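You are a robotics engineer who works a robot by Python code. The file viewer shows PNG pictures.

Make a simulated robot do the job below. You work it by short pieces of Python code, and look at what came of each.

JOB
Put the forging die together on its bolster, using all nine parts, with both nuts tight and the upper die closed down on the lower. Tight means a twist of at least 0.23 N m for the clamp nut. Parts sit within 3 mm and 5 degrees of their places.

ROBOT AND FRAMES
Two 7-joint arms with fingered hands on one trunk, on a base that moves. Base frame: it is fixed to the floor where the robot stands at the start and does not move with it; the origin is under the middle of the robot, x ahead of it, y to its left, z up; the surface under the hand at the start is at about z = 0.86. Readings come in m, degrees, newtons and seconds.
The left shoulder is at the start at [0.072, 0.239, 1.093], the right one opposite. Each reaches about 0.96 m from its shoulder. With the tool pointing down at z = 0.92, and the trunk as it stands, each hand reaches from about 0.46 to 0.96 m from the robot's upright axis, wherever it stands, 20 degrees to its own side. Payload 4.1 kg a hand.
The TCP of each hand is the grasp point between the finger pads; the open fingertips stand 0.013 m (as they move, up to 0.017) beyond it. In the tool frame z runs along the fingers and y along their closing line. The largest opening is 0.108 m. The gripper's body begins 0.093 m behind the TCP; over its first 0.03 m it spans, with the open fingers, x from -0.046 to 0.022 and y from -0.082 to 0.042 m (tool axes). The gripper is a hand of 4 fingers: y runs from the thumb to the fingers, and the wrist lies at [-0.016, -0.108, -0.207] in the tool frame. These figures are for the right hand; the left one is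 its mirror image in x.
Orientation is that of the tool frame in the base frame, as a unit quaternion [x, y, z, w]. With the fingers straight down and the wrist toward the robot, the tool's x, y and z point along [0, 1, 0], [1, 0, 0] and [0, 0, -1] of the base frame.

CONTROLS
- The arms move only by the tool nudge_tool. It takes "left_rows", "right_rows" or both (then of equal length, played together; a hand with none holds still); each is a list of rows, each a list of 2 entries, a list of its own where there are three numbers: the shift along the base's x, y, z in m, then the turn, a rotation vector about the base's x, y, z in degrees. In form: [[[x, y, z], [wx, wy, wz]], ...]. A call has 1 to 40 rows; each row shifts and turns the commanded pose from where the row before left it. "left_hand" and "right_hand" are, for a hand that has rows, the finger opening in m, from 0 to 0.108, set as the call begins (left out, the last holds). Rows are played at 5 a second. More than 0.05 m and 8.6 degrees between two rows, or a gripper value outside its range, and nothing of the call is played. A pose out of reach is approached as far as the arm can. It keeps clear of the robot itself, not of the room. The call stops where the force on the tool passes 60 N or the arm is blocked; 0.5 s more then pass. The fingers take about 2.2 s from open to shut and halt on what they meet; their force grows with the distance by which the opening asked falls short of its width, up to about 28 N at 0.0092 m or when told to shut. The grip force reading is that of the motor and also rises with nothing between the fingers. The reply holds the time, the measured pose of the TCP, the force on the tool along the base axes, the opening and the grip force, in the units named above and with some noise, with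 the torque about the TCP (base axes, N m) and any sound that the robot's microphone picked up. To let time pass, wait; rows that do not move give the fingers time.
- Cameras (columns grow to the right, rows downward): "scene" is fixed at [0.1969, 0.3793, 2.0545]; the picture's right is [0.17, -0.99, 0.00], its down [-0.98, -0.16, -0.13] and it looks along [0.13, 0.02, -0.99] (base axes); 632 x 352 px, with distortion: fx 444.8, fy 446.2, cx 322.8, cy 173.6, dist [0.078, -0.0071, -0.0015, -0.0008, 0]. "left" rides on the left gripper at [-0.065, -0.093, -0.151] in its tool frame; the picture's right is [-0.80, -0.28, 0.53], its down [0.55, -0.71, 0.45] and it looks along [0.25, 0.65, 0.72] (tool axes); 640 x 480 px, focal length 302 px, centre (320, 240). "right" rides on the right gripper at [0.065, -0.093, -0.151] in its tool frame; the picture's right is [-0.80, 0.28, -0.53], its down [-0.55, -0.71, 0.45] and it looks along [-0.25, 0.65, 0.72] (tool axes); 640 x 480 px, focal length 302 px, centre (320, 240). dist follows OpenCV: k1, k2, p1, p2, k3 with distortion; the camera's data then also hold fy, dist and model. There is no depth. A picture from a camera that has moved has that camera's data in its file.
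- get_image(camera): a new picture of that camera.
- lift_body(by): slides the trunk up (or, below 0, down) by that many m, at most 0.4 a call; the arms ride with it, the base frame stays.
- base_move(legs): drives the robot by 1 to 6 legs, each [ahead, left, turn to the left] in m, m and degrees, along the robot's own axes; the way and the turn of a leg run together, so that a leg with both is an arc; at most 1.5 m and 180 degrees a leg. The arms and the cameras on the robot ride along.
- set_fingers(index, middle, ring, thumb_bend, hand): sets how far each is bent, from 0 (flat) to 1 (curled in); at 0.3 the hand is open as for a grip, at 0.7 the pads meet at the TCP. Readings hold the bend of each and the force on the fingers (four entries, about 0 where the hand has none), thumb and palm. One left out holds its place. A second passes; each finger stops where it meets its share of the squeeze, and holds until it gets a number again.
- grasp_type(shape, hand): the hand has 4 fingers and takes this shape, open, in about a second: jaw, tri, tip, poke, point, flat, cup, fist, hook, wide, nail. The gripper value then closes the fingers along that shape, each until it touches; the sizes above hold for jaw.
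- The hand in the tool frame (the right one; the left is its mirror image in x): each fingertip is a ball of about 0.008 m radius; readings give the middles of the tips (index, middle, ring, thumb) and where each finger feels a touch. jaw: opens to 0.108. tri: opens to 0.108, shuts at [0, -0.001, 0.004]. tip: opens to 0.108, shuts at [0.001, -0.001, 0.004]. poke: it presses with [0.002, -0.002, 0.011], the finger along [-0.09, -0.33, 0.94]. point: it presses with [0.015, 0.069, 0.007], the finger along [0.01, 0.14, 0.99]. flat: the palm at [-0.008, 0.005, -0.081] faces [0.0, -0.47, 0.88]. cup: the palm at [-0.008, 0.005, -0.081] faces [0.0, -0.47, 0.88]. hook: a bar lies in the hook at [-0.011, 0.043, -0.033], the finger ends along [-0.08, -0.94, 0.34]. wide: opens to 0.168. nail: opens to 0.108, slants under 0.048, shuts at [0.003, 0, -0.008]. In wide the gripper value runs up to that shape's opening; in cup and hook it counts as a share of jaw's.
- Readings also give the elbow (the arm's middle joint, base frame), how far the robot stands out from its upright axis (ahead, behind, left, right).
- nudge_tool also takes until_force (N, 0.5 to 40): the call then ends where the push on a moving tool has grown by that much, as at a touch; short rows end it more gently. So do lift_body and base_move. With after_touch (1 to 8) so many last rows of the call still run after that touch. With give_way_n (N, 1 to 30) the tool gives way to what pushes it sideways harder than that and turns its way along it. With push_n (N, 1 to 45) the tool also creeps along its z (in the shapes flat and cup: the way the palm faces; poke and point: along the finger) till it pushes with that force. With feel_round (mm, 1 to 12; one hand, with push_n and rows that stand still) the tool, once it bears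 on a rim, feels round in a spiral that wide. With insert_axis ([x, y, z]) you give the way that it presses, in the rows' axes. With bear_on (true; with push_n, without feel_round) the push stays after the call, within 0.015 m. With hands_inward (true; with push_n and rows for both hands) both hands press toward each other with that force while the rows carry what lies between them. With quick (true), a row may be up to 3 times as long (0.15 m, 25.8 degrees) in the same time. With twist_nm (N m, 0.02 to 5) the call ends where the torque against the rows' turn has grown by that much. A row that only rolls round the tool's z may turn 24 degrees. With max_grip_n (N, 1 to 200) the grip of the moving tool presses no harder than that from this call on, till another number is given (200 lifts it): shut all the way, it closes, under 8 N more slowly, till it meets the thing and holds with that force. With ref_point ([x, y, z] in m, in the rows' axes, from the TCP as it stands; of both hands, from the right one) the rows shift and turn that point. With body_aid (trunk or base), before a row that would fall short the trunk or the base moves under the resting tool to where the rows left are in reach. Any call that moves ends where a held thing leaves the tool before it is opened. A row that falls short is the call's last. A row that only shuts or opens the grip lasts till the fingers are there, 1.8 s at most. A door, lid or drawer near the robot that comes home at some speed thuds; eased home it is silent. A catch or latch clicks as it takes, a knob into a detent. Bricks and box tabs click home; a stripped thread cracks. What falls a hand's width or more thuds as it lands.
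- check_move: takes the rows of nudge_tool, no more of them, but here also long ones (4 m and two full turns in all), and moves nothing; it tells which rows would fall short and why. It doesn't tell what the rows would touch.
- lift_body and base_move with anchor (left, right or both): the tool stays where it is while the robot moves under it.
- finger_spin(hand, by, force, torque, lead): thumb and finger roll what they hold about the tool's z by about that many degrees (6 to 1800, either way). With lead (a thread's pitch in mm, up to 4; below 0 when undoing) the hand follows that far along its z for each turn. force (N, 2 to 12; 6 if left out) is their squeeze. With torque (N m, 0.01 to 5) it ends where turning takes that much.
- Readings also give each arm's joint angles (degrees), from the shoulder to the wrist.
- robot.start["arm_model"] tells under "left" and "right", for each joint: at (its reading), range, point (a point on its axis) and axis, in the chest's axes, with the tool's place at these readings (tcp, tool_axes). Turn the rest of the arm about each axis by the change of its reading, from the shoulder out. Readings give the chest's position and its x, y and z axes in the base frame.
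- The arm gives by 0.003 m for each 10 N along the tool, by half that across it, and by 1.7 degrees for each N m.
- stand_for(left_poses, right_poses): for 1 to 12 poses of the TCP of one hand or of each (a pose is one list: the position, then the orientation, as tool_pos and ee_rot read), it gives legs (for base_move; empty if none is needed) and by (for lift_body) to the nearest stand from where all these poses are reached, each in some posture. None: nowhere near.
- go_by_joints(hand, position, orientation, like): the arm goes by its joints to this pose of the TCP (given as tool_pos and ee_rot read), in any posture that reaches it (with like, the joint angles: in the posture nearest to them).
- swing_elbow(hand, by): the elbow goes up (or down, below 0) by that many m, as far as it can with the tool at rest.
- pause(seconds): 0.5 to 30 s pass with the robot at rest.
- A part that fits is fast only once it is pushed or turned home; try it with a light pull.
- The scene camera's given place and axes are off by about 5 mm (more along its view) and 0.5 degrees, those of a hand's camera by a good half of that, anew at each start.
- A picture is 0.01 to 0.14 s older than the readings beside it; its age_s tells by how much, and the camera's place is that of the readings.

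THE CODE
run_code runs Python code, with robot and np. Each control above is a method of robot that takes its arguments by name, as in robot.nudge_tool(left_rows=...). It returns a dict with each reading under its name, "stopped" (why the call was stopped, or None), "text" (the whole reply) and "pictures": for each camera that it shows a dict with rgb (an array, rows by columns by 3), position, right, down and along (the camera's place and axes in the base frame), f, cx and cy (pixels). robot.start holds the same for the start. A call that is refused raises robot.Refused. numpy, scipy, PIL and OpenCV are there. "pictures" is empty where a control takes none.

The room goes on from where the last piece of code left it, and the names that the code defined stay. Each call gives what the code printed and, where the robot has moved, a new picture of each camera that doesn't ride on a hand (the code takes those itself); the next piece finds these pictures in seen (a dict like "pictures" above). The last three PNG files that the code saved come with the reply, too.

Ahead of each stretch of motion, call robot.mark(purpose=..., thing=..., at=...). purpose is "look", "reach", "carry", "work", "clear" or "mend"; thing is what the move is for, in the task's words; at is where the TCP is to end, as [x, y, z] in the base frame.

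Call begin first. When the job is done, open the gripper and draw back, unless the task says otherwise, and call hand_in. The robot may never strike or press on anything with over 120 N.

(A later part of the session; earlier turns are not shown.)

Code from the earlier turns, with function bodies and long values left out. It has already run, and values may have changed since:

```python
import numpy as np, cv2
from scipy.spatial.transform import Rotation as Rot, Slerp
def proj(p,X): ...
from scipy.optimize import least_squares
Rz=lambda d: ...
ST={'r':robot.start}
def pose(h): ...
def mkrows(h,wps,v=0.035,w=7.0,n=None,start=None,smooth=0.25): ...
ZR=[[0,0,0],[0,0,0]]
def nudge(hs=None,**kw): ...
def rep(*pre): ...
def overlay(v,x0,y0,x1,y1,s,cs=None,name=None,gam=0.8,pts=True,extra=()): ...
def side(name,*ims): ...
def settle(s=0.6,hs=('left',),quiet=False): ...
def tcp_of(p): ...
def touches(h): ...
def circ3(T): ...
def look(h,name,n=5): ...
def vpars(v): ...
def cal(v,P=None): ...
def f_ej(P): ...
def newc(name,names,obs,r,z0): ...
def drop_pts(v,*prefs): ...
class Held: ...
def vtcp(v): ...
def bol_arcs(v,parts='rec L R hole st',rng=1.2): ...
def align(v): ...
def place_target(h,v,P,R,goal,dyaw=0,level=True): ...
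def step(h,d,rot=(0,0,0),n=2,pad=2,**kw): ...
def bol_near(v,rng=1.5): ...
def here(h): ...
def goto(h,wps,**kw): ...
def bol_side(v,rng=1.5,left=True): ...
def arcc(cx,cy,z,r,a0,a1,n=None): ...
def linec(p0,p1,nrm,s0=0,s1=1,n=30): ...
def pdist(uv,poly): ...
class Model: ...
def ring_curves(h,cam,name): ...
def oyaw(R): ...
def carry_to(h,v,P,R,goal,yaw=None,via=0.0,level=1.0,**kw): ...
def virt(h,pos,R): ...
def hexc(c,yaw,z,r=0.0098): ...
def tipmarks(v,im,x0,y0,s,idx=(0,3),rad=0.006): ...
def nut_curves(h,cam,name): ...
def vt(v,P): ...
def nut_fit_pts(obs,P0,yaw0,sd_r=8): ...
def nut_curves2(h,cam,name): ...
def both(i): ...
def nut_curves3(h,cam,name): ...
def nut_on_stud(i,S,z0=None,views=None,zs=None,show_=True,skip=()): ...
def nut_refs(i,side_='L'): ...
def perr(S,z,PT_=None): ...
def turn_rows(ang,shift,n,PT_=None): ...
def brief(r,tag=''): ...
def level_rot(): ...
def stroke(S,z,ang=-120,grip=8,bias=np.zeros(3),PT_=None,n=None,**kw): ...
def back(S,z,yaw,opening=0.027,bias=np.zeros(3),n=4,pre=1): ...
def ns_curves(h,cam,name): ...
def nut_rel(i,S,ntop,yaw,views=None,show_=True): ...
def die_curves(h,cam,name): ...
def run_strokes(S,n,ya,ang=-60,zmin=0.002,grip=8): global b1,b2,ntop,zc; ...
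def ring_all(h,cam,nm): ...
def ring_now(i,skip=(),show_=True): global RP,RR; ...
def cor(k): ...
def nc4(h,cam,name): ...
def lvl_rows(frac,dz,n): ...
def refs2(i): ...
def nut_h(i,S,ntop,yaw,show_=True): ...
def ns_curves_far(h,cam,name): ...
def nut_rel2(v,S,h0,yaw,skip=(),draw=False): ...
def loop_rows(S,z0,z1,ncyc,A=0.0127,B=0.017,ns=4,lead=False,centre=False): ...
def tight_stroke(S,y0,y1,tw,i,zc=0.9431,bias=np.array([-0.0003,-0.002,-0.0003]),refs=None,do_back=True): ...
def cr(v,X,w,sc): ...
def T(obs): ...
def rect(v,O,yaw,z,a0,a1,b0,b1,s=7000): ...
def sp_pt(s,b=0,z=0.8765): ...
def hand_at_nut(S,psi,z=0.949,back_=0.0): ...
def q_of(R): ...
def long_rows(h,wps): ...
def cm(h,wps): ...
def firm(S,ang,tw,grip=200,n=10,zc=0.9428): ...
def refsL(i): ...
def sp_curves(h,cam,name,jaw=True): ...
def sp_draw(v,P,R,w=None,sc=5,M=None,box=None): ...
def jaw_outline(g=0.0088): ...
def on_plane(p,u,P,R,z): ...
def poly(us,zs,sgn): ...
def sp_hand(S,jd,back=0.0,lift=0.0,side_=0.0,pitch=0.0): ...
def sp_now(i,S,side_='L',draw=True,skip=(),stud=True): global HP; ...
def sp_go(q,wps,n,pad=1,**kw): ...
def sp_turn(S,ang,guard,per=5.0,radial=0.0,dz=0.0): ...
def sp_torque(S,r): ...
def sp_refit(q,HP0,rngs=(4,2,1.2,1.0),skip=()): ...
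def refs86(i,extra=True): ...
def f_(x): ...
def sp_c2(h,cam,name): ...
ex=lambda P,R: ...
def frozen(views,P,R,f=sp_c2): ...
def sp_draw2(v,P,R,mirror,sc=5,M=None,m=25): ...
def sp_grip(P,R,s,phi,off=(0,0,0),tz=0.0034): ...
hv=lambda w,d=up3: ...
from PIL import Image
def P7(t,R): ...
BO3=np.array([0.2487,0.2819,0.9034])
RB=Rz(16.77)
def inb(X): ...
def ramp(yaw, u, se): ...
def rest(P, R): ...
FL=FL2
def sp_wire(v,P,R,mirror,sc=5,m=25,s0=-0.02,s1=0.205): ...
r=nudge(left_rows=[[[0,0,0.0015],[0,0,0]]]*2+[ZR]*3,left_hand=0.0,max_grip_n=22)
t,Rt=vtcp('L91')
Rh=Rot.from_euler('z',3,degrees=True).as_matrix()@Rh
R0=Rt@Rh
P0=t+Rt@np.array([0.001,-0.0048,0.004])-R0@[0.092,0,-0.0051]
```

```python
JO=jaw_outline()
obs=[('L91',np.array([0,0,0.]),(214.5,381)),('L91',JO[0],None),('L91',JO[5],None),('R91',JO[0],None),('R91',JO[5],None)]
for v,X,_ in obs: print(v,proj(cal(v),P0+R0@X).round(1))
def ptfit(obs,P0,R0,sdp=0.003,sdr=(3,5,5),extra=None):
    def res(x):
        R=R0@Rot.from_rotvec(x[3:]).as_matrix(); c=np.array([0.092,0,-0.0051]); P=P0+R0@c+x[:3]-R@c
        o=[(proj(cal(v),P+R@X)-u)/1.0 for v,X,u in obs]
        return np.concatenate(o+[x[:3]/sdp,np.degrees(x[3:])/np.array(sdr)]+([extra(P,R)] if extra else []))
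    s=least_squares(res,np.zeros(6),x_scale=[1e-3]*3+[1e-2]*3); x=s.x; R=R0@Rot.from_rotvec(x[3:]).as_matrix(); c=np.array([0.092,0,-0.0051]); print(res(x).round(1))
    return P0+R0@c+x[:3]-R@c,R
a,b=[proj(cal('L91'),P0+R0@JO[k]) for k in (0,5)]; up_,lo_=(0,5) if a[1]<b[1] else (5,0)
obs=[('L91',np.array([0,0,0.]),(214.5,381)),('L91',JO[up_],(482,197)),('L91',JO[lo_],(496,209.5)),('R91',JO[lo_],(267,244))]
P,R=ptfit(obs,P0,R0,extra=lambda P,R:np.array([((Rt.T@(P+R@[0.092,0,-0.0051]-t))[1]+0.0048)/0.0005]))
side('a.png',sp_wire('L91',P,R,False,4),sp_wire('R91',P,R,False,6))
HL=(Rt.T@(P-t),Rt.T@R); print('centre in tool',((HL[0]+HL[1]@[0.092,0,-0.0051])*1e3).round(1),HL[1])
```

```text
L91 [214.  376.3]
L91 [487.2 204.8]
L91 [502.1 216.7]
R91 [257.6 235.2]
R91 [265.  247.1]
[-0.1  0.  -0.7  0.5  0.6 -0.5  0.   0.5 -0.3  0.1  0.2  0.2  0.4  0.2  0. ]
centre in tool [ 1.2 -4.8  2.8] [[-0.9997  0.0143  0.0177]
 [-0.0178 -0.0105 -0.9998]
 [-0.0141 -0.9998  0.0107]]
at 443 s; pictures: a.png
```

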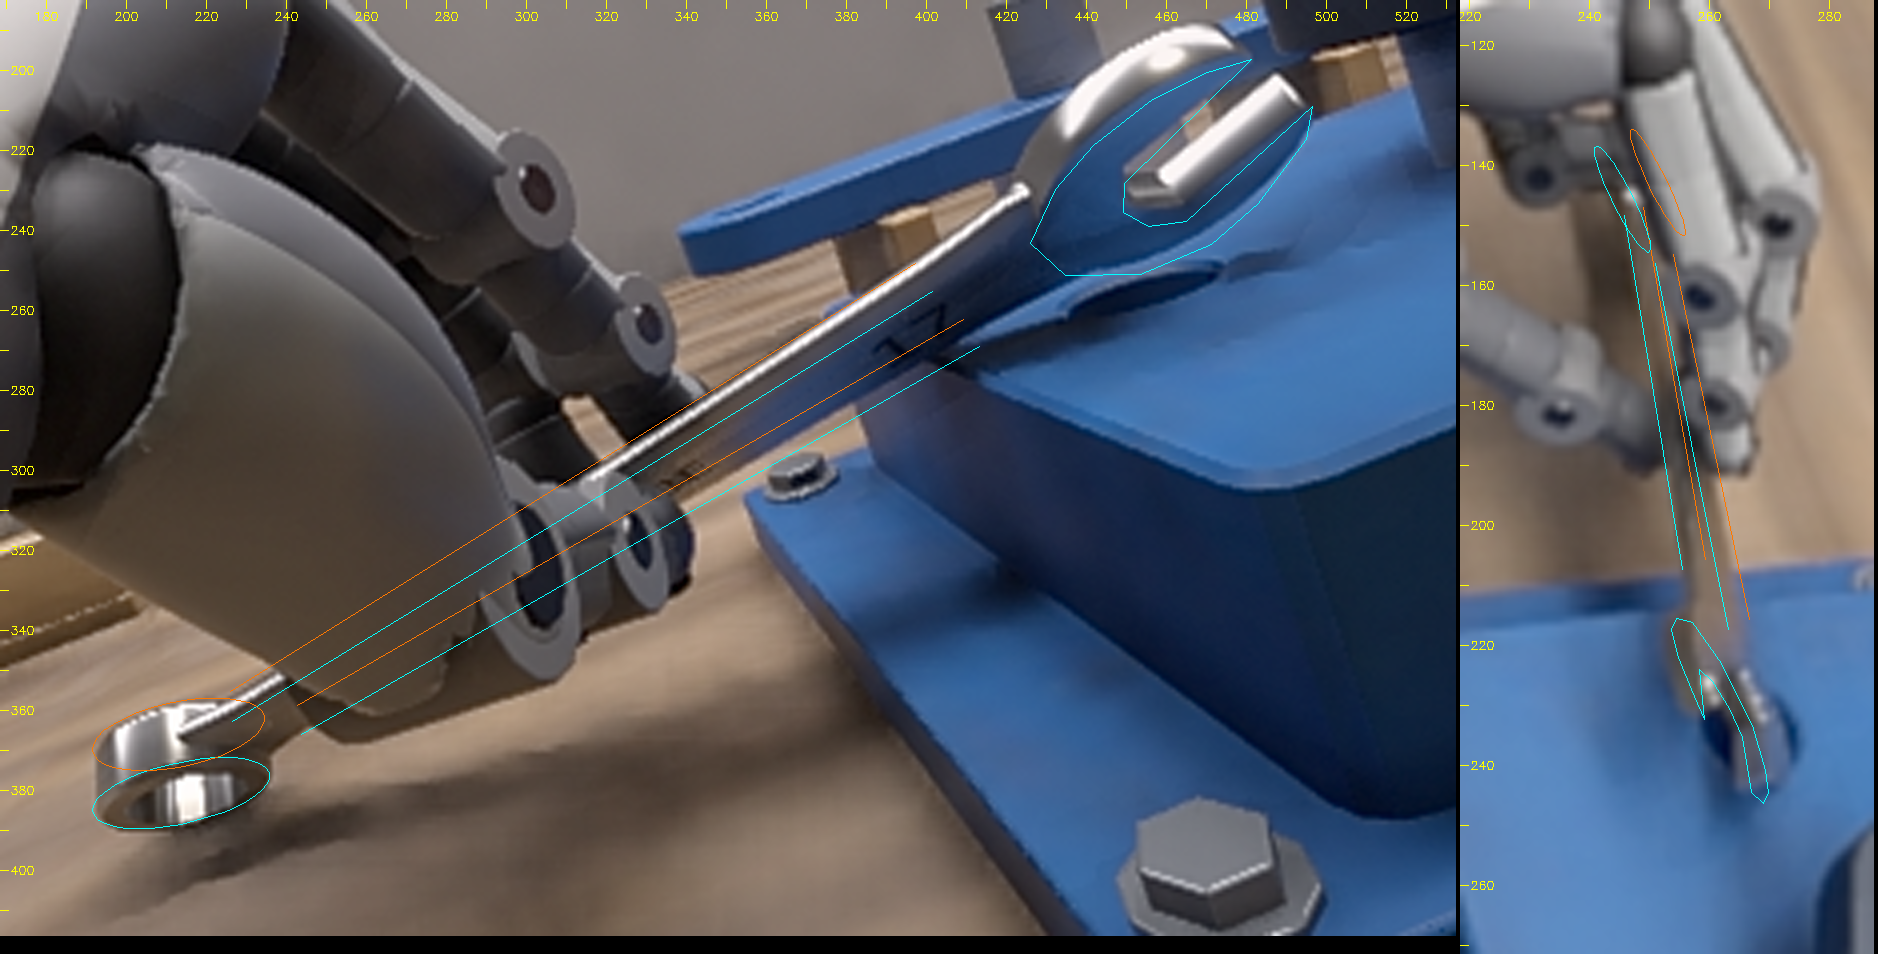

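```python
TG=ramp(-62,-0.018,0.147); c_=np.array([0.092,0,-0.0051])
Rs=TG[1]@Rot.from_euler('y',1.4,degrees=True).as_matrix()@Rot.from_euler('x',42,degrees=True).as_matrix()
Cs=TG[0]+TG[1]@(c_+[0,-0.003,0.0075]); Rg=Rs@HL[1].T; tg=Cs-Rg@(HL[0]+HL[1]@c_)
t,Rt=vtcp('L91'); sl=Slerp([0,1],Rot.from_matrix([Rt,Rg]))
wps=[(t+[0,0,0.022],sl(0.12).as_matrix()),((t+tg)/2+[0,0,0.028],sl(0.5).as_matrix()),(tg+[0,0,0.022],sl(0.9).as_matrix()),(tg+[0,0,0.003],Rg)]
rows=mkrows('left',wps,v=0.012,w=6.5,start=(t,Rt))+[ZR]
# clearance of the spanner along the way
def sp_pts():
    a=np.radians(np.arange(0,360,30)); o=[np.c_[0.0141*np.cos(a),0.0141*np.sin(a),0*a+z] for z in (0,-0.01)]
    o+=[np.array([[s,y,z] for s in np.arange(0.02,0.17,0.005) for y in (-0.009,0.009) for z in (-0.0028,-0.0074)])]+[JO,JO-[0,0,0.006]]
    return np.vstack(o)
def clear(P,R):
    X=P+sp_pts()@R.T; B=(X-BO3)@RB; on=(B[:,1]<0.149)&(np.abs(B[:,0])<0.07)
    return round((X[:,2].min()-0.861)*1e3,1), round(B[on,2].min()*1e3,1)
p_,R_=t.copy(),Rt.copy(); o=[]
for d,w in rows:
    p_=p_+d; R_=Rot.from_rotvec(w,degrees=True).as_matrix()@R_; o.append(clear(p_+R_@HL[0],R_@HL[1]))
print(len(rows),o); c=robot.check_move(left_rows=rows); print(c['text'])
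```

```text
19 [(np.float64(1.5), np.float64(1.7)), (np.float64(5.8), np.float64(7.7)), (np.float64(12.6), np.float64(17.2)), (np.float64(16.6), np.float64(24.2)), (np.float64(16.0), np.float64(26.1)), (np.float64(15.7), np.float64(27.8)), (np.float64(16.1), np.float64(30.4)), (np.float64(17.2), np.float64(32.6)), (np.float64(18.4), np.float64(33.5)), (np.float64(17.9), np.float64(32.6)), (np.float64(17.5), np.float64(31.2)), (np.float64(17.8), np.float64(29.7)), (np.float64(18.6), np.float64(28.0)), (np.float64(20.0), np.float64(26.3)), (np.float64(18.5), np.float64(21.1)), (np.float64(13.1), np.float64(12.7)), (np.float64(9.3), np.float64(6.9)), (np.float64(8.0), np.float64(5.0)), (np.float64(8.0), np.float64(5.0))]
left hand would fall short: row 10, 11, 12, 13, 14 (row 10: joint 3, 5 at its end (1 is at the shoulder); short by 0.004 m and 7.0 degrees; another posture of the arm reaches the last pose; with body_aid the robot looks for a place from which the rows are in reach)
left fingertips at the last pose, as now bent (base frame): [[0.168, 0.457, 0.899], [0.16, 0.475, 0.895], [0.191, 0.525, 0.944], [0.154, 0.466, 0.909]]
at 443 s; pictures: scene
```

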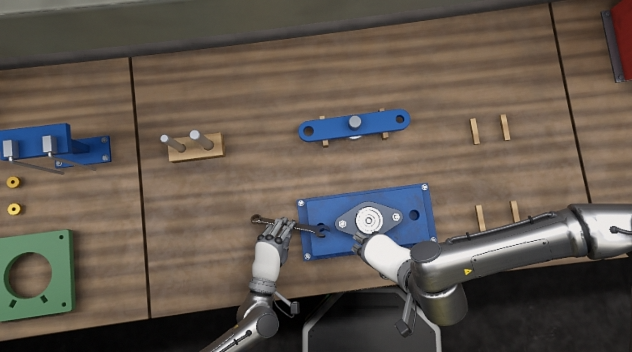

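```python
def flip_path(yaw,u,roll,lead,hi=0.028):
    TG=ramp(yaw,u,0.147)
    Rs=TG[1]@Rot.from_euler('y',0.4,degrees=True).as_matrix()@Rot.from_euler('x',roll,degrees=True).as_matrix()
    Cs=TG[0]+TG[1]@(c_+[0,-0.003,0.0075]); Rg=Rs@HL[1].T; tg=Cs-Rg@(HL[0]+HL[1]@c_)
    y0=oyaw(Rt@HL[1]); dy=yaw-y0; sl=Slerp([0,1],Rot.from_matrix([Rt,Rz(-dy)@Rg]))
    f=lambda k:np.clip(k+lead*np.sin(np.pi*k),0,1)
    ks=(0.12,0.3,0.5,0.7,0.9); hs=(0.8,1,1,1,0.8); ps=(0,0.25,0.5,0.75,1)
    wps=[(t+(tg-t)*p+[0,0,hi*h_],Rz(dy*f(k))@sl(k).as_matrix()) for k,h_,p in zip(ks,hs,ps)]+[(tg+[0,0,0.002],Rg)]
    return mkrows('left',wps,v=0.012,w=6.5,start=(t,Rt))+[ZR],TG,(tg,Rg)
for yaw in (-62,-68):
  for lead in (-0.45,-0.3,0,0.3):
    rows,TG,gB=flip_path(yaw,-0.018,42,lead); print(yaw,lead,len(rows),robot.check_move(left_rows=rows)['text'].split('\n')[0][:170])
print(robot.start['arm_model']['left'])
```

```text
-62 -0.45 20 left hand would fall short: row 11, 12, 13, 14, 16 (row 11: joint 3, 5 at its end (1 is at the shoulder); short by 0.003 m and 4.0 degrees; another posture of the arm rea
-62 -0.3 20 left hand would fall short: row 10, 11, 12, 13, 14, 16 (row 10: joint 3, 5 at its end (1 is at the shoulder); short by 0.003 m and 6.0 degrees; another posture of the arm
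-62 0 20 left hand would fall short: row 9, 10, 11, 12, 13, 14, 15, 16, 18 (row 9: joint 3, 5 at its end (1 is at the shoulder); short by 0.003 m and 6.0 degrees; another posture 
-62 0.3 20 left hand would fall short: row 7, 8, 9, 10, 11, 12, 13, 14, 15, 16, 17, 18 (row 7: joint 5 at its end (1 is at the shoulder); short by 0.003 m and 5.0 degrees; another p
-68 -0.45 20 left hand would fall short: row 11, 12, 13, 14, 16 (row 11: joint 3, 5 at its end (1 is at the shoulder); short by 0.004 m and 7.0 degrees; another posture of the arm rea
-68 -0.3 20 left hand would fall short: row 10, 11, 12, 13, 15 (row 10: joint 3, 5 at its end (1 is at the shoulder); short by 0.002 m and 4.0 degrees; another posture of the arm rea
-68 0 20 left hand would fall short: row 9, 10, 11, 12, 13, 14, 15, 17 (row 9: joint 3, 5 at its end (1 is at the shoulder); short by 0.003 m and 6.0 degrees; another posture of t
-68 0.3 20 left hand would fall short: row 8, 9, 10, 11, 12, 13, 14, 15, 16 (row 8: joint 5 at its end (1 is at the shoulder); short by 0.003 m and 5.0 degrees; another posture of t
{'at': [5.2, 89.59, 39.56, 123.45, 93.0, -96.91, 34.55], 'range': [[-66.0, 170.0], [-23.0, 147.0], [-147.0, 147.0], [2.0, 144.0], [-164.0, 164.0], [-115.0, 115.0], [-172.0, 172.0]], 'point': [[0.0664, 0.1631, 0.0009], [0.0684, 0.2366, 0.0012], [0.0715, 0.3514, 0.0008], [0.1013, 0.6188, 0.022], [0.1754, 0.5851, 0.0964], [0.3345, 0.5119, 0.2512], [0.3678, 0.5121, 0.2075]], 'axis': [[0.001, -0.9546, -0.2978], [0.9956, -0.027, 0.0898], [-0.0274, -0.9996, 0.0034], [0.7032, -0.0217, -0.7106], [-0.5777, 0.5652, -0.589], [-0.4507, -0.8224, -0.3472], [-0.6062, -0.0036, 0.7953]], 'slides': [False, False, False, False, False, False, False], 'tcp': [0.4438, 0.4966, 0.0448], 'tool_axes': [[-0.0004, 1.0, 0.0042], [1.0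, 0.0004, 0.0055], [0.0055, 0.0042, -1.0]], 'ax': array([[ 0.001 , -0.9546, -0.2978],
       [ 0.9956, -0.027 ,  0.0898],
       [-0.0274, -0.9996,  0.0034],
       [ 0.7032, -0.0217, -0.7106],
       [-0.5777,  0.5652, -0.589 ],
       [-0.4507, -0.8224, -0.3472],
       [-0.6062, -0.0036,  0.7953]]), 'pt': array([[0.0664, 0.1631, 0.0009],
       [0.0684, 0.2366, 0.0012],
       [0.0715, 0.3514, 0.0008],
       [0.1013, 0.6188, 0.022 ],
       [0.1754, 0.5851, 0.0964],
       [0.3345, 0.5119, 0.2512],
       [0.3678, 0.5121, 0.2075]]), 'rg': array([[ -66.,  170.],
       [ -23.,  147.],
       [-147.,  147.],
       [   2.,  144.],
       [-164.,  164.],
       [-115.,  115.],
       [-172.,  172.]]), 'R': array([[-0.0004,  1.    ,  0.0055],
       [ 1.    ,  0.0004,  0.0042],
       [ 0.0042,  0.0055, -1.    ]])}
at 443 s; pictures: scene
```

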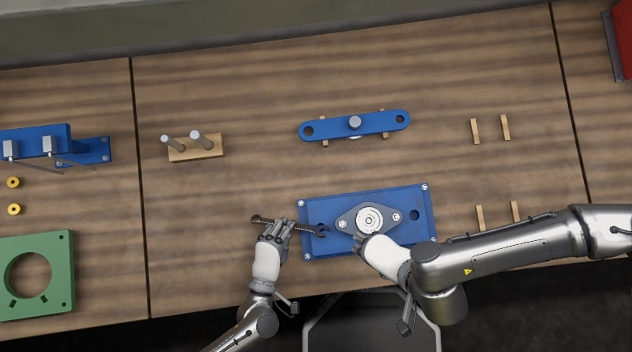

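```python
def FK(h,q):
    m=robot.start['arm_model'][h]; R=np.eye(3); p=np.zeros(3); pts=[]
    for i in range(7):
        ax=np.array(m['axis'][i]); pt=np.array(m['point'][i]); pts.append(R@pt+p)
        Ri=Rot.from_rotvec(ax/np.linalg.norm(ax)*np.radians(q[i]-m['at'][i])).as_matrix()
        p=p+R@(pt-Ri@pt); R=R@Ri
    C=np.array(ST['r']['chest axes']).T; c0=np.array(ST['r']['chest position'])
    return c0+C@(R@np.array(m['tcp'])+p),C@R@np.array(m['tool_axes']).T,[c0+C@x for x in pts]
q0=np.array(ST['r']['left_joint angles']); f=FK('left',q0); print(f[0],pose('left')[0],f[2][3],ST['r']['left_elbow'],np.degrees(Rot.from_matrix(f[1]@pose('left')[1].T).magnitude()))
def IK(h,t,R,q0,ez=None,lim=True):
    rg=np.array(robot.start['arm_model'][h]['range'])
    def res(q):
        p,Rq,pts=FK(h,q); return np.r_[(p-t)*1e3,np.degrees(Rot.from_matrix(Rq@R.T).as_rotvec())*2,(q-q0)*0.01,[] if ez is None else [(pts[3][2]-ez)*300]]
    s=least_squares(res,np.clip(q0,rg[:,0]+1e-3,rg[:,1]-1e-3),bounds=(rg[:,0],rg[:,1]) if lim else (-np.inf,np.inf)); return s.x,np.linalg.norm(s.fun[:6]),FK(h,s.x)[2][3]
rows,TG,gB=flip_path(-62,-0.018,42,0)
def trace(h,rows,ezs):
    p_,R_=pose(h); q=np.array(ST['r'][h+'_joint angles'])
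    for k,(d,w) in enumerate(rows):
        p_=p_+d; R_=Rot.from_rotvec(w,degrees=True).as_matrix()@R_; q,e,el=IK(h,p_,R_,q,ezs[min(k,len(ezs)-1)],lim=False)
        if k%3==0 or k==len(rows)-1: print('  ',k,q.round(0),round(e,1),el.round(2))
for ezs in ([1.154],np.linspace(1.154,1.3,6),np.linspace(1.154,1.42,8),np.linspace(1.154,1.05,6)):
    print(ezs[-1]); trace('left',rows,ezs)
```

```text
[0.2063 0.4778 0.907 ] [0.2086 0.4791 0.9036] [-0.233   0.6951  1.1567] [-0.2351, 0.6949, 1.1542] 0.39059711210407555
1.154
   0 [  0.  58. -52. 119. 112.  43. -53.] 0.0 [-0.24  0.69  1.15]
   3 [ -5.  57. -31. 124. 155.  33. -90.] 0.0 [-0.26  0.69  1.15]
   6 [  -3.   57.  -23.  122.  197.   43. -122.] 0.0 [-0.24  0.69  1.15]
   9 [   5.   56.  -22.  117.  219.   60. -131.] 0.0 [-0.2   0.69  1.15]
   12 [  12.   54.  -24.  108.  234.   73. -135.] 0.0 [-0.16  0.69  1.15]
   15 [  19.   52.  -29.   94.  247.   82. -139.] 0.0 [-0.12  0.68  1.15]
   18 [  22.   51.  -33.   86.  253.   83. -142.] 0.0 [-0.1   0.68  1.15]
   19 [  22.   51.  -33.   86.  253.   83. -142.] 0.0 [-0.1   0.68  1.15]
1.3
   0 [  0.  58. -52. 119. 112.  43. -53.] 0.0 [-0.24  0.69  1.15]
   3 [ 24.  70. -73. 127. 139.  55. -58.] 0.0 [-0.14  0.74  1.24]
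   6 [ 40.  74. -80. 128. 173.  51. -68.] 0.0 [-0.1   0.74  1.3 ]
   9 [ 38.  74. -68. 119. 212.  46. -95.] 0.0 [-0.1   0.75  1.3 ]
   12 [  42.   72.  -69.  108.  243.   48. -116.] 0.0 [-0.08  0.74  1.3 ]
   15 [  48.   68.  -80.   94.  270.   51. -132.] 0.0 [-0.04  0.73  1.3 ]
   18 [  53.   65.  -89.   87.  282.   50. -140.] 0.0 [-0.02  0.72  1.3 ]
   19 [  53.   65.  -89.   87.  282.   50. -140.] 0.0 [-0.02  0.72  1.3 ]
1.42
   0 [  0.  58. -52. 119. 112.  43. -53.] 0.0 [-0.24  0.69  1.15]
   3 [ 37.  70. -90. 127. 137.  63. -50.] 0.0 [-0.1   0.74  1.27]
   6 [  76.   61. -129.  129.  162.   66.  -34.] 0.0 [0.05 0.69 1.38]
   9 [  83.   64. -125.  123.  190.   43.  -46.] 0.0 [0.04 0.69 1.42]
   12 [  81.   66. -122.  108.  240.   25.  -90.] 0.0 [0.03 0.7  1.42]
   15 [  85.   60. -141.   97.  312.   17. -152.] 0.0 [0.06 0.67 1.42]
   18 [  88.   52. -153.   97.  354.   16. -188.] 0.0 [0.1  0.64 1.42]
   19 [  88.   52. -153.   97.  354.   16. -188.] 0.0 [0.1  0.64 1.42]
1.05
   0 [  0.  58. -52. 119. 112.  43. -53.] 0.0 [-0.24  0.69  1.15]
   3 [ -15.   42.  -12.  117.  187.   20. -134.] 0.0 [-0.32  0.62  1.09]
   6 [ -13.   31.   -0.  119.  212.   49. -163.] 0.0 [-0.3   0.56  1.05]
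   9 [  -4.   32.    0.  117.  215.   74. -157.] 0.0 [-0.24  0.58  1.05]
   12 [   4.   31.    1.  109.  220.   93. -155.] 0.0 [-0.18  0.58  1.05]
   15 [  10.   28.    2.   97.  223.  106. -156.] 0.0 [-0.14  0.57  1.05]
   18 [  12.   27.    2.   89.  223.  108. -157.] 0.0 [-0.12  0.57  1.05]
   19 [  12.   27.    2.   89.  223.  108. -157.] 0.0 [-0.12  0.57  1.05]
at 443 s; pictures: none, as the robot has not moved
```

```python
def flip_path2(yaw,u,roll,ys,hi=0.028,ks=(0.12,0.3,0.5,0.7,0.9),w=6.5):
    TG=ramp(yaw,u,0.147)
    Rs=TG[1]@Rot.from_euler('y',0.4,degrees=True).as_matrix()@Rot.from_euler('x',roll,degrees=True).as_matrix()
    Cs=TG[0]+TG[1]@(c_+[0,-0.003,0.0075]); Rg=Rs@HL[1].T; tg=Cs-Rg@(HL[0]+HL[1]@c_)
    y0=oyaw(Rt@HL[1]); dy=yaw-y0; sl=Slerp([0,1],Rot.from_matrix([Rt,Rz(-dy)@Rg]))
    hs=(0.8,1,1,1,0.8); ps=(0,0.1,0.3,0.6,0.9)
    wps=[(t+(tg-t)*p+[0,0,hi*h_],Rz(y)@sl(k).as_matrix()) for k,h_,p,y in zip(ks,hs,ps,ys)]+[(tg+[0,0,0.002],Rg)]
    return mkrows('left',wps,v=0.012,w=w,start=(t,Rt))+[ZR],TG,(tg,Rg)
for ys in ((0,0,0,0,15),(-5,-10,-8,2,18),(-8,-18,-14,0,18),(-10,-25,-22,-5,16),(-15,-32,-30,-8,15)):
    rows,TG,gB=flip_path2(-64,-0.018,42,ys); print(ys,len(rows),robot.check_move(left_rows=rows)['text'].split('\n')[0][:170])
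rows,TG,gB=flip_path2(-64,-0.018,42,(-8,-18,-14,0,18))
for ezs in ([1.154],np.linspace(1.154,1.3,12)):
    print(ezs[-1]); trace('left',rows,ezs)
```

```text
(0, 0, 0, 0, 15) 21 left hand would fall short: row 11, 12, 13, 14, 15, 17 (row 11: joint 3, 5 at its end (1 is at the shoulder); short by 0.003 m and 4.0 degrees; another posture of the arm
(-5, -10, -8, 2, 18) 21 left hand would fall short: row 12, 13, 14, 15 (row 12: joint 3, 5 at its end (1 is at the shoulder); short by 0.004 m and 6.0 degrees; another posture of the arm reaches
(-8, -18, -14, 0, 18) 23 left hand would fall short: row 14, 15, 16, 18 (row 14: joint 3, 5 at its end (1 is at the shoulder); short by 0.004 m and 7.0 degrees; another posture of the arm reaches
(-10, -25, -22, -5, 16) 24 left hand would fall short: row 15, 16, 17, 19 (row 15: joint 3, 5 at its end (1 is at the shoulder); short by 0.005 m and 7.0 degrees; another posture of the arm reaches
(-15, -32, -30, -8, 15) 27 left hand would fall short: row 17, 18, 20 (row 17: joint 3, 5 at its end (1 is at the shoulder); short by 0.003 m and 5.0 degrees; another posture of the arm reaches the
1.154
   0 [  0.  58. -52. 119. 111.  43. -52.] 0.0 [-0.24  0.69  1.15]
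   3 [ -7.  57. -29. 119. 147.  17. -85.] 0.0 [-0.27  0.69  1.15]
   6 [  -4.   57.  -27.  102.  266.   13. -205.] 0.0 [-0.26  0.69  1.15]
   9 [   3.   56.  -22.  104.  250.   41. -185.] 0.0 [-0.21  0.69  1.15]
   12 [  11.   54.  -23.  104.  243.   63. -168.] 0.0 [-0.17  0.69  1.15]
   15 [  17.   52.  -26.   99.  243.   77. -155.] 0.0 [-0.13  0.69  1.15]
   18 [  21.   51.  -30.   90.  249.   84. -146.] 0.0 [-0.1   0.68  1.15]
   21 [  22.   50.  -33.   86.  252.   83. -144.] 0.0 [-0.1   0.68  1.15]
   22 [  22.   50.  -33.   86.  252.   83. -144.] 0.0 [-0.1   0.68  1.15]
1.3
   0 [  0.  58. -52. 119. 111.  43. -52.] 0.0 [-0.24  0.69  1.15]
   3 [  2.  65. -46. 122. 131.  29. -64.] 0.0 [-0.23  0.72  1.19]
   6 [  10.   70.  -43.  109.  214.    7. -137.] 0.1 [-0.2   0.74  1.23]
   9 [  25.   74.  -58.  105.  250.   18. -165.] 0.0 [-0.14  0.75  1.27]
   12 [  40.   73.  -69.  104.  252.   35. -151.] 0.0 [-0.09  0.74  1.3 ]
   15 [  46.   69.  -74.   99.  261.   48. -144.] 0.0 [-0.05  0.73  1.3 ]
   18 [  51.   66.  -83.   91.  275.   52. -141.] 0.0 [-0.03  0.72  1.3 ]
   21 [  53.   64.  -89.   86.  283.   51. -142.] 0.0 [-0.01  0.71  1.3 ]
   22 [  53.   64.  -89.   86.  283.   51. -142.] 0.0 [-0.01  0.71  1.3 ]
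at 443 s; pictures: scene
```

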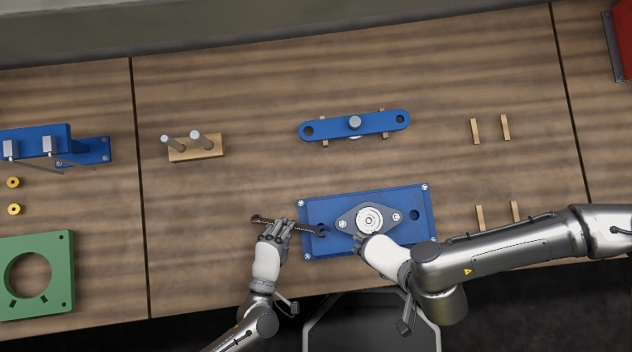

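```python
p_,R_=pose('left'); q=q0.copy()
for ez in (1.154,1.12,1.09,1.06,1.03,1.0):
    q,e,el=IK('left',p_+[0,0,0.0],R_,q,ez,lim=False); print(ez,q.round(0),round(e,1),el.round(2))
for yaw,roll in ((-64,55),(-70,55),(-75,58),(-80,58),(-91,55)):
    dy=yaw+91
    rows,TG,gB=flip_path2(yaw,-0.015,roll,(0,0,0.1*dy,0.4*dy,0.85*dy)); print(yaw,roll,len(rows),robot.check_move(left_rows=rows)['text'].split('\n')[0][:170])
    g0=sp_grip(*TG,0.092,0); print('   ',robot.check_move(right_rows=long_rows('right',[(g0[0]-g0[1][:,2]*0.05,g0[1]),g0]))['text'].split('\n')[0][:200])
```

```text
1.154 [  1.  58. -53. 118. 110.  45. -51.] 0.0 [-0.23  0.69  1.15]
1.12 [ -9.  51. -38. 118. 110.  32. -58.] 0.0 [-0.28  0.66  1.12]
1.09 [-15.  42. -25. 117. 114.  19. -67.] 0.0 [-0.32  0.61  1.09]
1.06 [ -19.   32.   -9.  112.  153.    1. -110.] 0.2 [-0.34  0.56  1.06]
1.03 [ -20.   29.   -8.  111.  149.   -1. -109.] 4.3 [-0.34  0.54  1.05]
1.0 [-20.  -7.  14. 117.  70. -36. -55.] 0.3 [-0.3   0.32  1.01]
-64 55 18 left hand would fall short: row 10, 11, 12, 13, 14 (row 10: joint 3, 5 at its end (1 is at the shoulder); short by 0.004 m and 6.0 degrees; another posture of the arm rea
    every row is in reach
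-70 55 18 left hand would fall short: row 10, 11, 12, 13, 15 (row 10: joint 3, 5 at its end (1 is at the shoulder); short by 0.002 m and 4.0 degrees; another posture of the arm rea
    every row is in reach
-75 58 18 left hand would fall short: row 11, 12, 13, 15 (row 11: joint 3, 5 at its end (1 is at the shoulder); short by 0.004 m and 7.0 degrees; another posture of the arm reaches
    right hand would fall short: row 2 (row 2: the arm would meet the robot's body; short by 0.025 m and 0.0 degrees; another posture of the arm reaches the last pose; with body_aid the robot looks for a 
-80 58 18 left hand would fall short: row 11, 12, 13, 15 (row 11: joint 3, 5 at its end (1 is at the shoulder); short by 0.003 m and 6.0 degrees; another posture of the arm reaches
    right hand would fall short: row 1, 2 (row 1: the arm would meet the robot's body; short by 0.004 m and 1.0 degrees; the last pose is in reach with the trunk moved by -0.05 m; with body_aid the robot 
-91 55 18 left hand would fall short: row 11, 12, 14 (row 11: joint 3, 5 at its end (1 is at the shoulder); short by 0.002 m and 4.0 degrees; another posture of the arm reaches the
    right hand would fall short: row 1, 2 (row 1: the arm would meet the robot's body; short by 0.016 m and 4.0 degrees; the last pose is in reach with the trunk moved by -0.1 m; with body_aid the robot l
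at 443 s; pictures: scene
```

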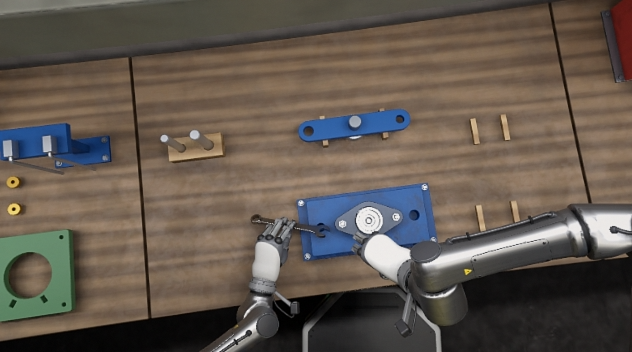

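```python
rows,TG,gB=flip_path2(-64,-0.018,45,(0,0,0,0,15))
qa,e,el=IK('left',p_+[0,0,0.03],R_,q0,1.17,lim=False); print(qa.round(0))
for ez in (1.2,1.25,1.3,1.35,1.4):
    qb,e,el=IK('left',gB[0]+[0,0,0.03],gB[1],np.array([53,65,-89,87,102,-50,40.]),ez); print(ez,qb.round(0),round(e,1),el.round(2))
    o=[]
    for k in np.linspace(0,1,9):
        tp,Rp,_=FK('left',qa+(qb-qa)*k); Rs_=Rp@HL[1]; o.append((tp.round(3).tolist(),round(oyaw(Rs_)),round(np.degrees(np.arcsin(Rs_[2,0]))),round(((tp+Rp@HL[0])+sp_pts()@Rs_.T)[:,2].min(),3)))
    for x in o[::2]: print('    ',x)
```

```text
[  1.  61. -51. 123. 115.  45. -55.]
1.2 [ 26.  59. -46. 115.  72. -77.  65.] 0.0 [-0.1   0.71  1.2 ]
     ([0.209, 0.479, 0.934], -93, 15, np.float64(0.891))
     ([0.217, 0.382, 0.957], -118, 34, np.float64(0.886))
     ([0.187, 0.35, 0.948], -120, 49, np.float64(0.86))
     ([0.165, 0.386, 0.928], -89, 44, np.float64(0.849))
     ([0.166, 0.47, 0.929], -64, 14, np.float64(0.894))
1.25 [ 35.  65. -60. 115.  75. -67.  68.] 0.0 [-0.08  0.72  1.25]
     ([0.209, 0.479, 0.934], -93, 15, np.float64(0.891))
     ([0.216, 0.383, 0.954], -118, 35, np.float64(0.883))
     ([0.185, 0.35, 0.946], -118, 50, np.float64(0.857))
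     ([0.162, 0.385, 0.928], -87, 44, np.float64(0.849))
     ([0.166, 0.47, 0.929], -64, 14, np.float64(0.894))
1.3 [ 47.  69. -77. 116.  79. -57.  70.] 0.0 [-0.05  0.73  1.3 ]
     ([0.209, 0.479, 0.934], -93, 15, np.float64(0.891))
     ([0.215, 0.379, 0.952], -118, 35, np.float64(0.88))
     ([0.183, 0.344, 0.944], -117, 50, np.float64(0.855))
     ([0.16, 0.381, 0.927], -86, 44, np.float64(0.848))
     ([0.166, 0.47, 0.929], -64, 14, np.float64(0.894))
1.35 [ 61.  70. -97. 116.  82. -45.  72.] 0.0 [-0.02  0.72  1.35]
     ([0.209, 0.479, 0.934], -93, 15, np.float64(0.891))
     ([0.215, 0.368, 0.95], -118, 36, np.float64(0.877))
     ([0.182, 0.332, 0.941], -117, 51, np.float64(0.851))
     ([0.158, 0.372, 0.925], -85, 44, np.float64(0.845))
     ([0.166, 0.47, 0.929], -64, 14, np.float64(0.894))
1.4 [  77.   66. -118.  116.   86.  -33.   74.] 0.0 [0.03 0.7  1.4 ]
     ([0.209, 0.479, 0.934], -93, 15, np.float64(0.891))
     ([0.215, 0.351, 0.947], -118, 37, np.float64(0.872))
     ([0.178, 0.309, 0.937], -117, 53, np.float64(0.845))
     ([0.155, 0.356, 0.92], -85, 45, np.float64(0.84))
     ([0.166, 0.47, 0.929], -64, 14, np.float64(0.894))
at 443 s; pictures: none, as the robot has not moved
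```

```python
def trace2(h,rows,sub=3):
    p_,R_=pose(h); q=np.array(ST['r'][h+'_joint angles']); rg=np.array(robot.start['arm_model'][h]['range'])*1.0; rg[:,0]+=2; rg[:,1]-=2
    for k,(d,w) in enumerate(rows):
        for j in range(sub):
            p_=p_+np.array(d)/sub; R_=Rot.from_rotvec(np.array(w)/sub,degrees=True).as_matrix()@R_
            qq=q.copy()
            def res(x):
                p,Rq,pts=FK(h,x); return np.r_[(p-p_)*1e3,np.degrees(Rot.from_matrix(Rq@R_.T).as_rotvec())*0.7,(x-qq)*0.03]
            q=least_squares(res,np.clip(q,rg[:,0]+1e-3,rg[:,1]-1e-3),bounds=(rg[:,0],rg[:,1])).x
        p,Rq,pts=FK(h,q); Rs_=Rq@HL[1]
        print('  ',k+1,q.round(0),'err mm %.0f deg %.0f'%(np.linalg.norm(p-p_)*1e3,np.degrees(Rot.from_matrix(Rq@R_.T).magnitude())),'pitch %.0f yaw %.0f'%(np.degrees(np.arcsin(Rs_[2,0])),oyaw(Rs_)),pts[3].round(2))
for ys in ((0,0,0,0,15),(-8,-18,-14,0,18)):
    rows,TG,gB=flip_path2(-66,-0.018,47,ys,hi=0.045); print(robot.check_move(left_rows=rows)['text'].split('\n')[0]); trace2('left',rows)
```

```text
left hand would fall short: row 12, 13, 14, 15, 16, 17 (row 12: joint 3, 5 at its end (1 is at the shoulder); short by 0.002 m and 3.0 degrees; another posture of the arm reaches the last pose; with body_aid the robot looks for a place from which the rows are in reach)
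   1 [  2.  59. -54. 119. 111.  45. -52.] err mm 0 deg 0 pitch 15 yaw -93 [-0.23  0.7   1.16]
   2 [  3.  60. -54. 120. 115.  45. -53.] err mm 0 deg 0 pitch 15 yaw -93 [-0.23  0.7   1.17]
   3 [  4.  62. -54. 122. 120.  44. -56.] err mm 0 deg 0 pitch 15 yaw -93 [-0.22  0.71  1.18]
   4 [  7.  65. -55. 124. 128.  44. -60.] err mm 0 deg 0 pitch 15 yaw -93 [-0.21  0.72  1.2 ]
   5 [ 10.  68. -56. 126. 136.  43. -63.] err mm 0 deg 0 pitch 15 yaw -93 [-0.2   0.73  1.22]
   6 [ 16.  72. -59. 128. 148.  42. -68.] err mm 0 deg 0 pitch 15 yaw -92 [-0.18  0.74  1.25]
   7 [ 23.  75. -62. 128. 161.  40. -73.] err mm 0 deg 0 pitch 15 yaw -92 [-0.16  0.75  1.27]
   8 [ 49.  77. -91. 128. 162.  44. -61.] err mm 0 deg 0 pitch 15 yaw -92 [-0.08  0.75  1.34]
   9 [  74.   71. -120.  128.  162.   46.  -46.] err mm 0 deg 0 pitch 15 yaw -92 [-0.    0.72  1.4 ]
   10 [  89.   62. -138.  127.  162.   45.  -33.] err mm 0 deg 0 pitch 15 yaw -92 [0.06 0.67 1.44]
   11 [  95.   56. -145.  126.  162.   40.  -25.] err mm 0 deg 1 pitch 15 yaw -93 [0.09 0.64 1.47]
   12 [  96.   57. -145.  123.  162.   31.  -24.] err mm 0 deg 3 pitch 17 yaw -94 [0.08 0.64 1.48]
   13 [  97.   57. -145.  120.  162.   21.  -23.] err mm 0 deg 6 pitch 19 yaw -95 [0.08 0.64 1.48]
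   14 [  98.   56. -145.  117.  162.   13.  -20.] err mm 0 deg 7 pitch 21 yaw -93 [0.09 0.64 1.48]
   15 [  98.   55. -145.  114.  162.    6.  -14.] err mm 0 deg 9 pitch 23 yaw -88 [0.09 0.63 1.48]
   16 [  97.   53. -145.  111.  162.   -1.   -8.] err mm 0 deg 10 pitch 24 yaw -83 [0.1  0.62 1.48]
   17 [  76.   69. -119.  120.   64.  -31.   80.] err mm 0 deg 0 pitch 14 yaw -77 [0.01 0.71 1.4 ]
   18 [  76.   67. -120.  118.   69.  -31.   79.] err mm 0 deg 0 pitch 14 yaw -73 [0.02 0.71 1.4 ]
   19 [  75.   66. -120.  116.   74.  -30.   78.] err mm 0 deg 0 pitch 14 yaw -70 [0.02 0.7  1.39]
   20 [  75.   65. -120.  114.   77.  -30.   77.] err mm 0 deg 0 pitch 14 yaw -68 [0.03 0.7  1.39]
   21 [  75.   64. -120.  113.   79.  -30.   77.] err mm 0 deg 0 pitch 14 yaw -66 [0.03 0.7  1.38]
   22 [  74.   64. -120.  113.   80.  -30.   76.] err mm 0 deg 0 pitch 14 yaw -66 [0.03 0.7  1.38]
   23 [  74.   64. -120.  113.   80.  -30.   76.] err mm 0 deg 0 pitch 14 yaw -66 [0.03 0.7  1.38]
left hand would fall short: row 14, 15, 16, 17 (row 14: joint 3, 5 at its end (1 is at the shoulder); short by 0.004 m and 6.0 degrees; another posture of the arm reaches the last pose; with body_aid the robot looks for a place from which the rows are in reach)
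   1 [  2.  59. -54. 119. 111.  45. -51.] err mm 0 deg 0 pitch 15 yaw -93 [-0.23  0.7   1.16]
   2 [  3.  61. -54. 120. 113.  44. -52.] err mm 0 deg 0 pitch 15 yaw -94 [-0.23  0.7   1.17]
   3 [  5.  63. -55. 121. 118.  42. -54.] err mm 0 deg 0 pitch 15 yaw -95 [-0.22  0.71  1.18]
   4 [  8.  67. -56. 123. 124.  38. -56.] err mm 0 deg 0 pitch 15 yaw -98 [-0.21  0.73  1.21]
   5 [ 11.  71. -57. 124. 130.  35. -58.] err mm 0 deg 0 pitch 15 yaw -100 [-0.2   0.74  1.23]
   6 [ 17.  74. -61. 125. 139.  30. -61.] err mm 0 deg 0 pitch 14 yaw -103 [-0.18  0.75  1.26]
   7 [ 25.  77. -66. 124. 148.  25. -65.] err mm 0 deg 0 pitch 14 yaw -106 [-0.16  0.75  1.29]
   8 [ 34.  79. -73. 122. 157.  20. -69.] err mm 0 deg 0 pitch 14 yaw -109 [-0.13  0.76  1.32]
   9 [ 50.  80. -90. 122. 162.  19. -68.] err mm 0 deg 0 pitch 15 yaw -110 [-0.09  0.75  1.35]
   10 [  71.   76. -113.  122.  162.   22.  -58.] err mm 0 deg 0 pitch 15 yaw -108 [-0.03  0.73  1.4 ]
   11 [  86.   69. -130.  122.  162.   24.  -48.] err mm 0 deg 0 pitch 15 yaw -107 [0.02 0.7  1.44]
   12 [  94.   61. -140.  122.  162.   25.  -36.] err mm 0 deg 0 pitch 15 yaw -103 [0.06 0.66 1.47]
   13 [  98.   56. -145.  121.  162.   24.  -28.] err mm 0 deg 2 pitch 16 yaw -100 [0.08 0.64 1.48]
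   14 [  98.   56. -145.  119.  162.   18.  -24.] err mm 0 deg 5 pitch 19 yaw -96 [0.09 0.64 1.48]
   15 [  98.   56. -145.  117.  162.   12.  -18.] err mm 0 deg 8 pitch 22 yaw -92 [0.09 0.64 1.48]
   16 [  98.   55. -145.  114.  162.    6.  -12.] err mm 0 deg 9 pitch 24 yaw -86 [0.09 0.63 1.48]
   17 [  97.   53. -145.  111.  162.   -0.   -6.] err mm 0 deg 10 pitch 24 yaw -80 [0.1  0.63 1.48]
   18 [  77.   68. -122.  120.   64.  -30.   83.] err mm 0 deg 1 pitch 14 yaw -74 [0.02 0.71 1.41]
   19 [  77.   67. -122.  118.   67.  -29.   83.] err mm 0 deg 0 pitch 14 yaw -71 [0.02 0.7  1.4 ]
   20 [  77.   65. -122.  116.   73.  -28.   81.] err mm 0 deg 0 pitch 14 yaw -69 [0.03 0.7  1.4 ]
   21 [  77.   64. -122.  114.   77.  -28.   79.] err mm 0 deg 0 pitch 14 yaw -67 [0.03 0.7  1.39]
   22 [  76.   64. -122.  113.   80.  -28.   77.] err mm 0 deg 0 pitch 14 yaw -66 [0.04 0.69 1.39]
   23 [  76.   63. -122.  113.   80.  -28.   77.] err mm 0 deg 0 pitch 14 yaw -66 [0.04 0.69 1.39]
   24 [  76.   63. -122.  113.   81.  -28.   77.] err mm 0 deg 0 pitch 14 yaw -66 [0.04 0.69 1.39]
at 443 s; pictures: scene
```

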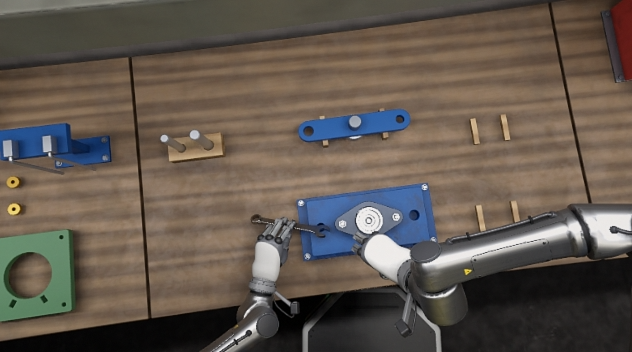

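```python
def flip_path3(yaw,u,roll,ys,pis,hi=0.05,ks=(0.1,0.3,0.5,0.7,0.9),w=6.5,end=0.02):
    TG=ramp(yaw,u,0.147)
    Rs=TG[1]@Rot.from_euler('y',0.4,degrees=True).as_matrix()@Rot.from_euler('x',roll,degrees=True).as_matrix()
    Cs=TG[0]+TG[1]@(c_+[0,-0.003,0.0075]); Rg=Rs@HL[1].T; tg=Cs-Rg@(HL[0]+HL[1]@c_)
    y0=oyaw(Rt@HL[1]); dy=yaw-y0; sl=Slerp([0,1],Rot.from_matrix([Rt,Rz(-dy)@Rg]))
    hs=(0.6,1,1,1,0.8); ps=(0,0.1,0.3,0.6,0.9); ax=Rz(y0)@[0,-1,0]
    wps=[(t+(tg-t)*p+[0,0,hi*h_],Rz(y)@Rot.from_rotvec(ax*pi_,degrees=True).as_matrix()@sl(k).as_matrix()) for k,h_,p,y,pi_ in zip(ks,hs,ps,ys,pis)]+[(tg+[0,0,end],Rg)]
    return mkrows('left',wps,v=0.02,w=w,start=(t,Rt))+[ZR],TG,(tg,Rg)
for ys in ((0,0,0,5,18),(-4,-10,-8,2,18),(-8,-18,-14,0,18)):
  for pis in ((2,8,12,12,5),(4,14,18,14,5),(5,20,26,18,6),(6,28,32,20,6)):
    rows,TG,gB=flip_path3(-66,-0.018,47,ys,pis); print(ys,pis,len(rows),robot.check_move(left_rows=rows)['text'].split('\n')[0][:150])
```

```text
(0, 0, 0, 5, 18) (2, 8, 12, 12, 5) 19 left hand would fall short: row 14, 15, 17 (row 14: joint 3, 5 at its end (1 is at the shoulder); short by 0.005 m and 6.0 degrees; another posture of
(0, 0, 0, 5, 18) (4, 14, 18, 14, 5) 20 left hand would fall short: row 15, 16, 18 (row 15: joint 3, 5 at its end (1 is at the shoulder); short by 0.005 m and 6.0 degrees; another posture of
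(0, 0, 0, 5, 18) (5, 20, 26, 18, 6) 21 left hand would fall short: row 16, 17, 19 (row 16: joint 3, 5 at its end (1 is at the shoulder); short by 0.003 m and 4.0 degrees; another posture of
(0, 0, 0, 5, 18) (6, 28, 32, 20, 6) 23 left hand would fall short: row 18, 19 (row 18: joint 3, 5 at its end (1 is at the shoulder); short by 0.003 m and 4.0 degrees; another posture of the
(-4, -10, -8, 2, 18) (2, 8, 12, 12, 5) 20 left hand would fall short: row 15, 16, 18 (row 15: joint 3, 5 at its end (1 is at the shoulder); short by 0.006 m and 7.0 degrees; another posture of
(-4, -10, -8, 2, 18) (4, 14, 18, 14, 5) 21 left hand would fall short: row 16, 17, 19 (row 16: joint 3, 5 at its end (1 is at the shoulder); short by 0.005 m and 7.0 degrees; another posture of
(-4, -10, -8, 2, 18) (5, 20, 26, 18, 6) 22 left hand would fall short: row 17, 18, 20 (row 17: joint 3, 5 at its end (1 is at the shoulder); short by 0.003 m and 4.0 degrees; another posture of
(-4, -10, -8, 2, 18) (6, 28, 32, 20, 6) 23 every row is in reach
(-8, -18, -14, 0, 18) (2, 8, 12, 12, 5) 21 left hand would fall short: row 16, 17, 19 (row 16: joint 3, 5 at its end (1 is at the shoulder); short by 0.006 m and 7.0 degrees; another posture of
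(-8, -18, -14, 0, 18) (4, 14, 18, 14, 5) 22 left hand would fall short: row 17, 18 (row 17: joint 3, 5 at its end (1 is at the shoulder); short by 0.006 m and 7.0 degrees; another posture of the
(-8, -18, -14, 0, 18) (5, 20, 26, 18, 6) 23 every row is in reach
(-8, -18, -14, 0, 18) (6, 28, 32, 20, 6) 24 every row is in reach
at 443 s; pictures: scene
```

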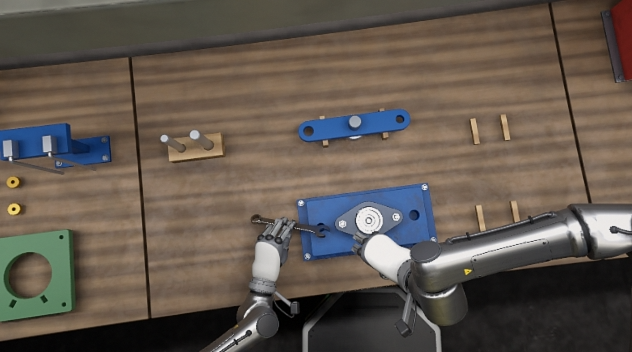

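```python
rows,TG,gB=flip_path3(-65,-0.018,45,(-8,-18,-14,0,18),(6,26,31,20,6),hi=0.08,end=0.015)
p_,R_=t.copy(),Rt.copy(); o=[]
def clear(P,R):
    X=P+sp_pts()@R.T; B=(X-BO3)@RB; on=(B[:,1]<0.149)&(np.abs(B[:,0])<0.07)
    return int((X[:,2].min()-0.861)*1e3), int(B[on,2].min()*1e3) if on.any() else None
for d,w in rows:
    p_=p_+d; R_=Rot.from_rotvec(w,degrees=True).as_matrix()@R_; o.append(clear(p_+R_@HL[0],R_@HL[1]))
print(len(rows),o); c=robot.check_move(left_rows=rows); print(c['text'])
if 'fall short' not in c['text'] and min(x[0] for x in o[2:])>8:
    robot.mark(purpose='mend',thing='spanner',at=gB[0].tolist())
    r=nudge(left_rows=rows)
    l,q=both(92); t,Rt=vtcp('L92'); P,R=t+Rt@HL[0],Rt@HL[1]
    side('a.png',sp_wire('L92',P,R,False,4),sp_wire('R92',P,R,False,6))
    Image.fromarray(q['rgb'].astype(np.uint8)).resize((1280,960),Image.LANCZOS).save('b.png')
```

```text
25 [(1, 2), (7, 9), (16, 23), (27, 39), (36, 55), (39, 69), (39, 79), (40, 92), (41, 106), (41, 115), (40, 119), (39, 121), (40, 121), (44, 115), (48, 107), (50, 101), (51, 91), (53, 83), (52, 70), (44, 55), (33, 39), (24, 27), (19, 20), (18, 17), (18, 17)]
every row is in reach
left fingertips at the last pose, as now bent (base frame): [[0.171, 0.458, 0.912], [0.163, 0.477, 0.907], [0.194, 0.525, 0.958], [0.156, 0.467, 0.921]]
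t 448.8 stopped: None
left pos [0.1662, 0.4699, 0.9145] yaw 12.20 tilt [-33.15 -25.49] F [-0.4, 0.5, -0.6] M [-0.01, -0.01, -0.01] open 0.0035 grip 22.0
   ff [8.7, 8.0, 0.0, 0.1, 15.7, 0.1] tips [[-0.0104, 0.0029, 0.0045], [0.0101, 0.0024, 0.0017], [0.0266, -0.0038, -0.0707], [0.0003, -0.014, 0.0023]] 
   q [37.9, 66.1, -66.8, 115.0, 75.1, -62.4, 67.8] elbow [-0.0707, 0.7258, 1.2603]
  | left_touch: [[-0.0106, -0.0022, 0.0037], [0.0102, -0.0036, 0.0023], -, [0.0006, -0.0078, 0.0017]]
  | left joints allow a turn about the tool's z of: [140.0, -160.0]
L92 tcp [0.1649 0.4695 0.9147] vs reading (mm) [-1.3 -0.4  0.2] deg [ 0.11  0.05 -0.01] sd 0.0
R92 tcp [0.1705 0.2713 1.0508] vs reading (mm) [ 1.  -0.5  0.1] deg [-0.1   0.1  -0.01] sd 0.0
at 449 s; pictures: scene, b.png
```

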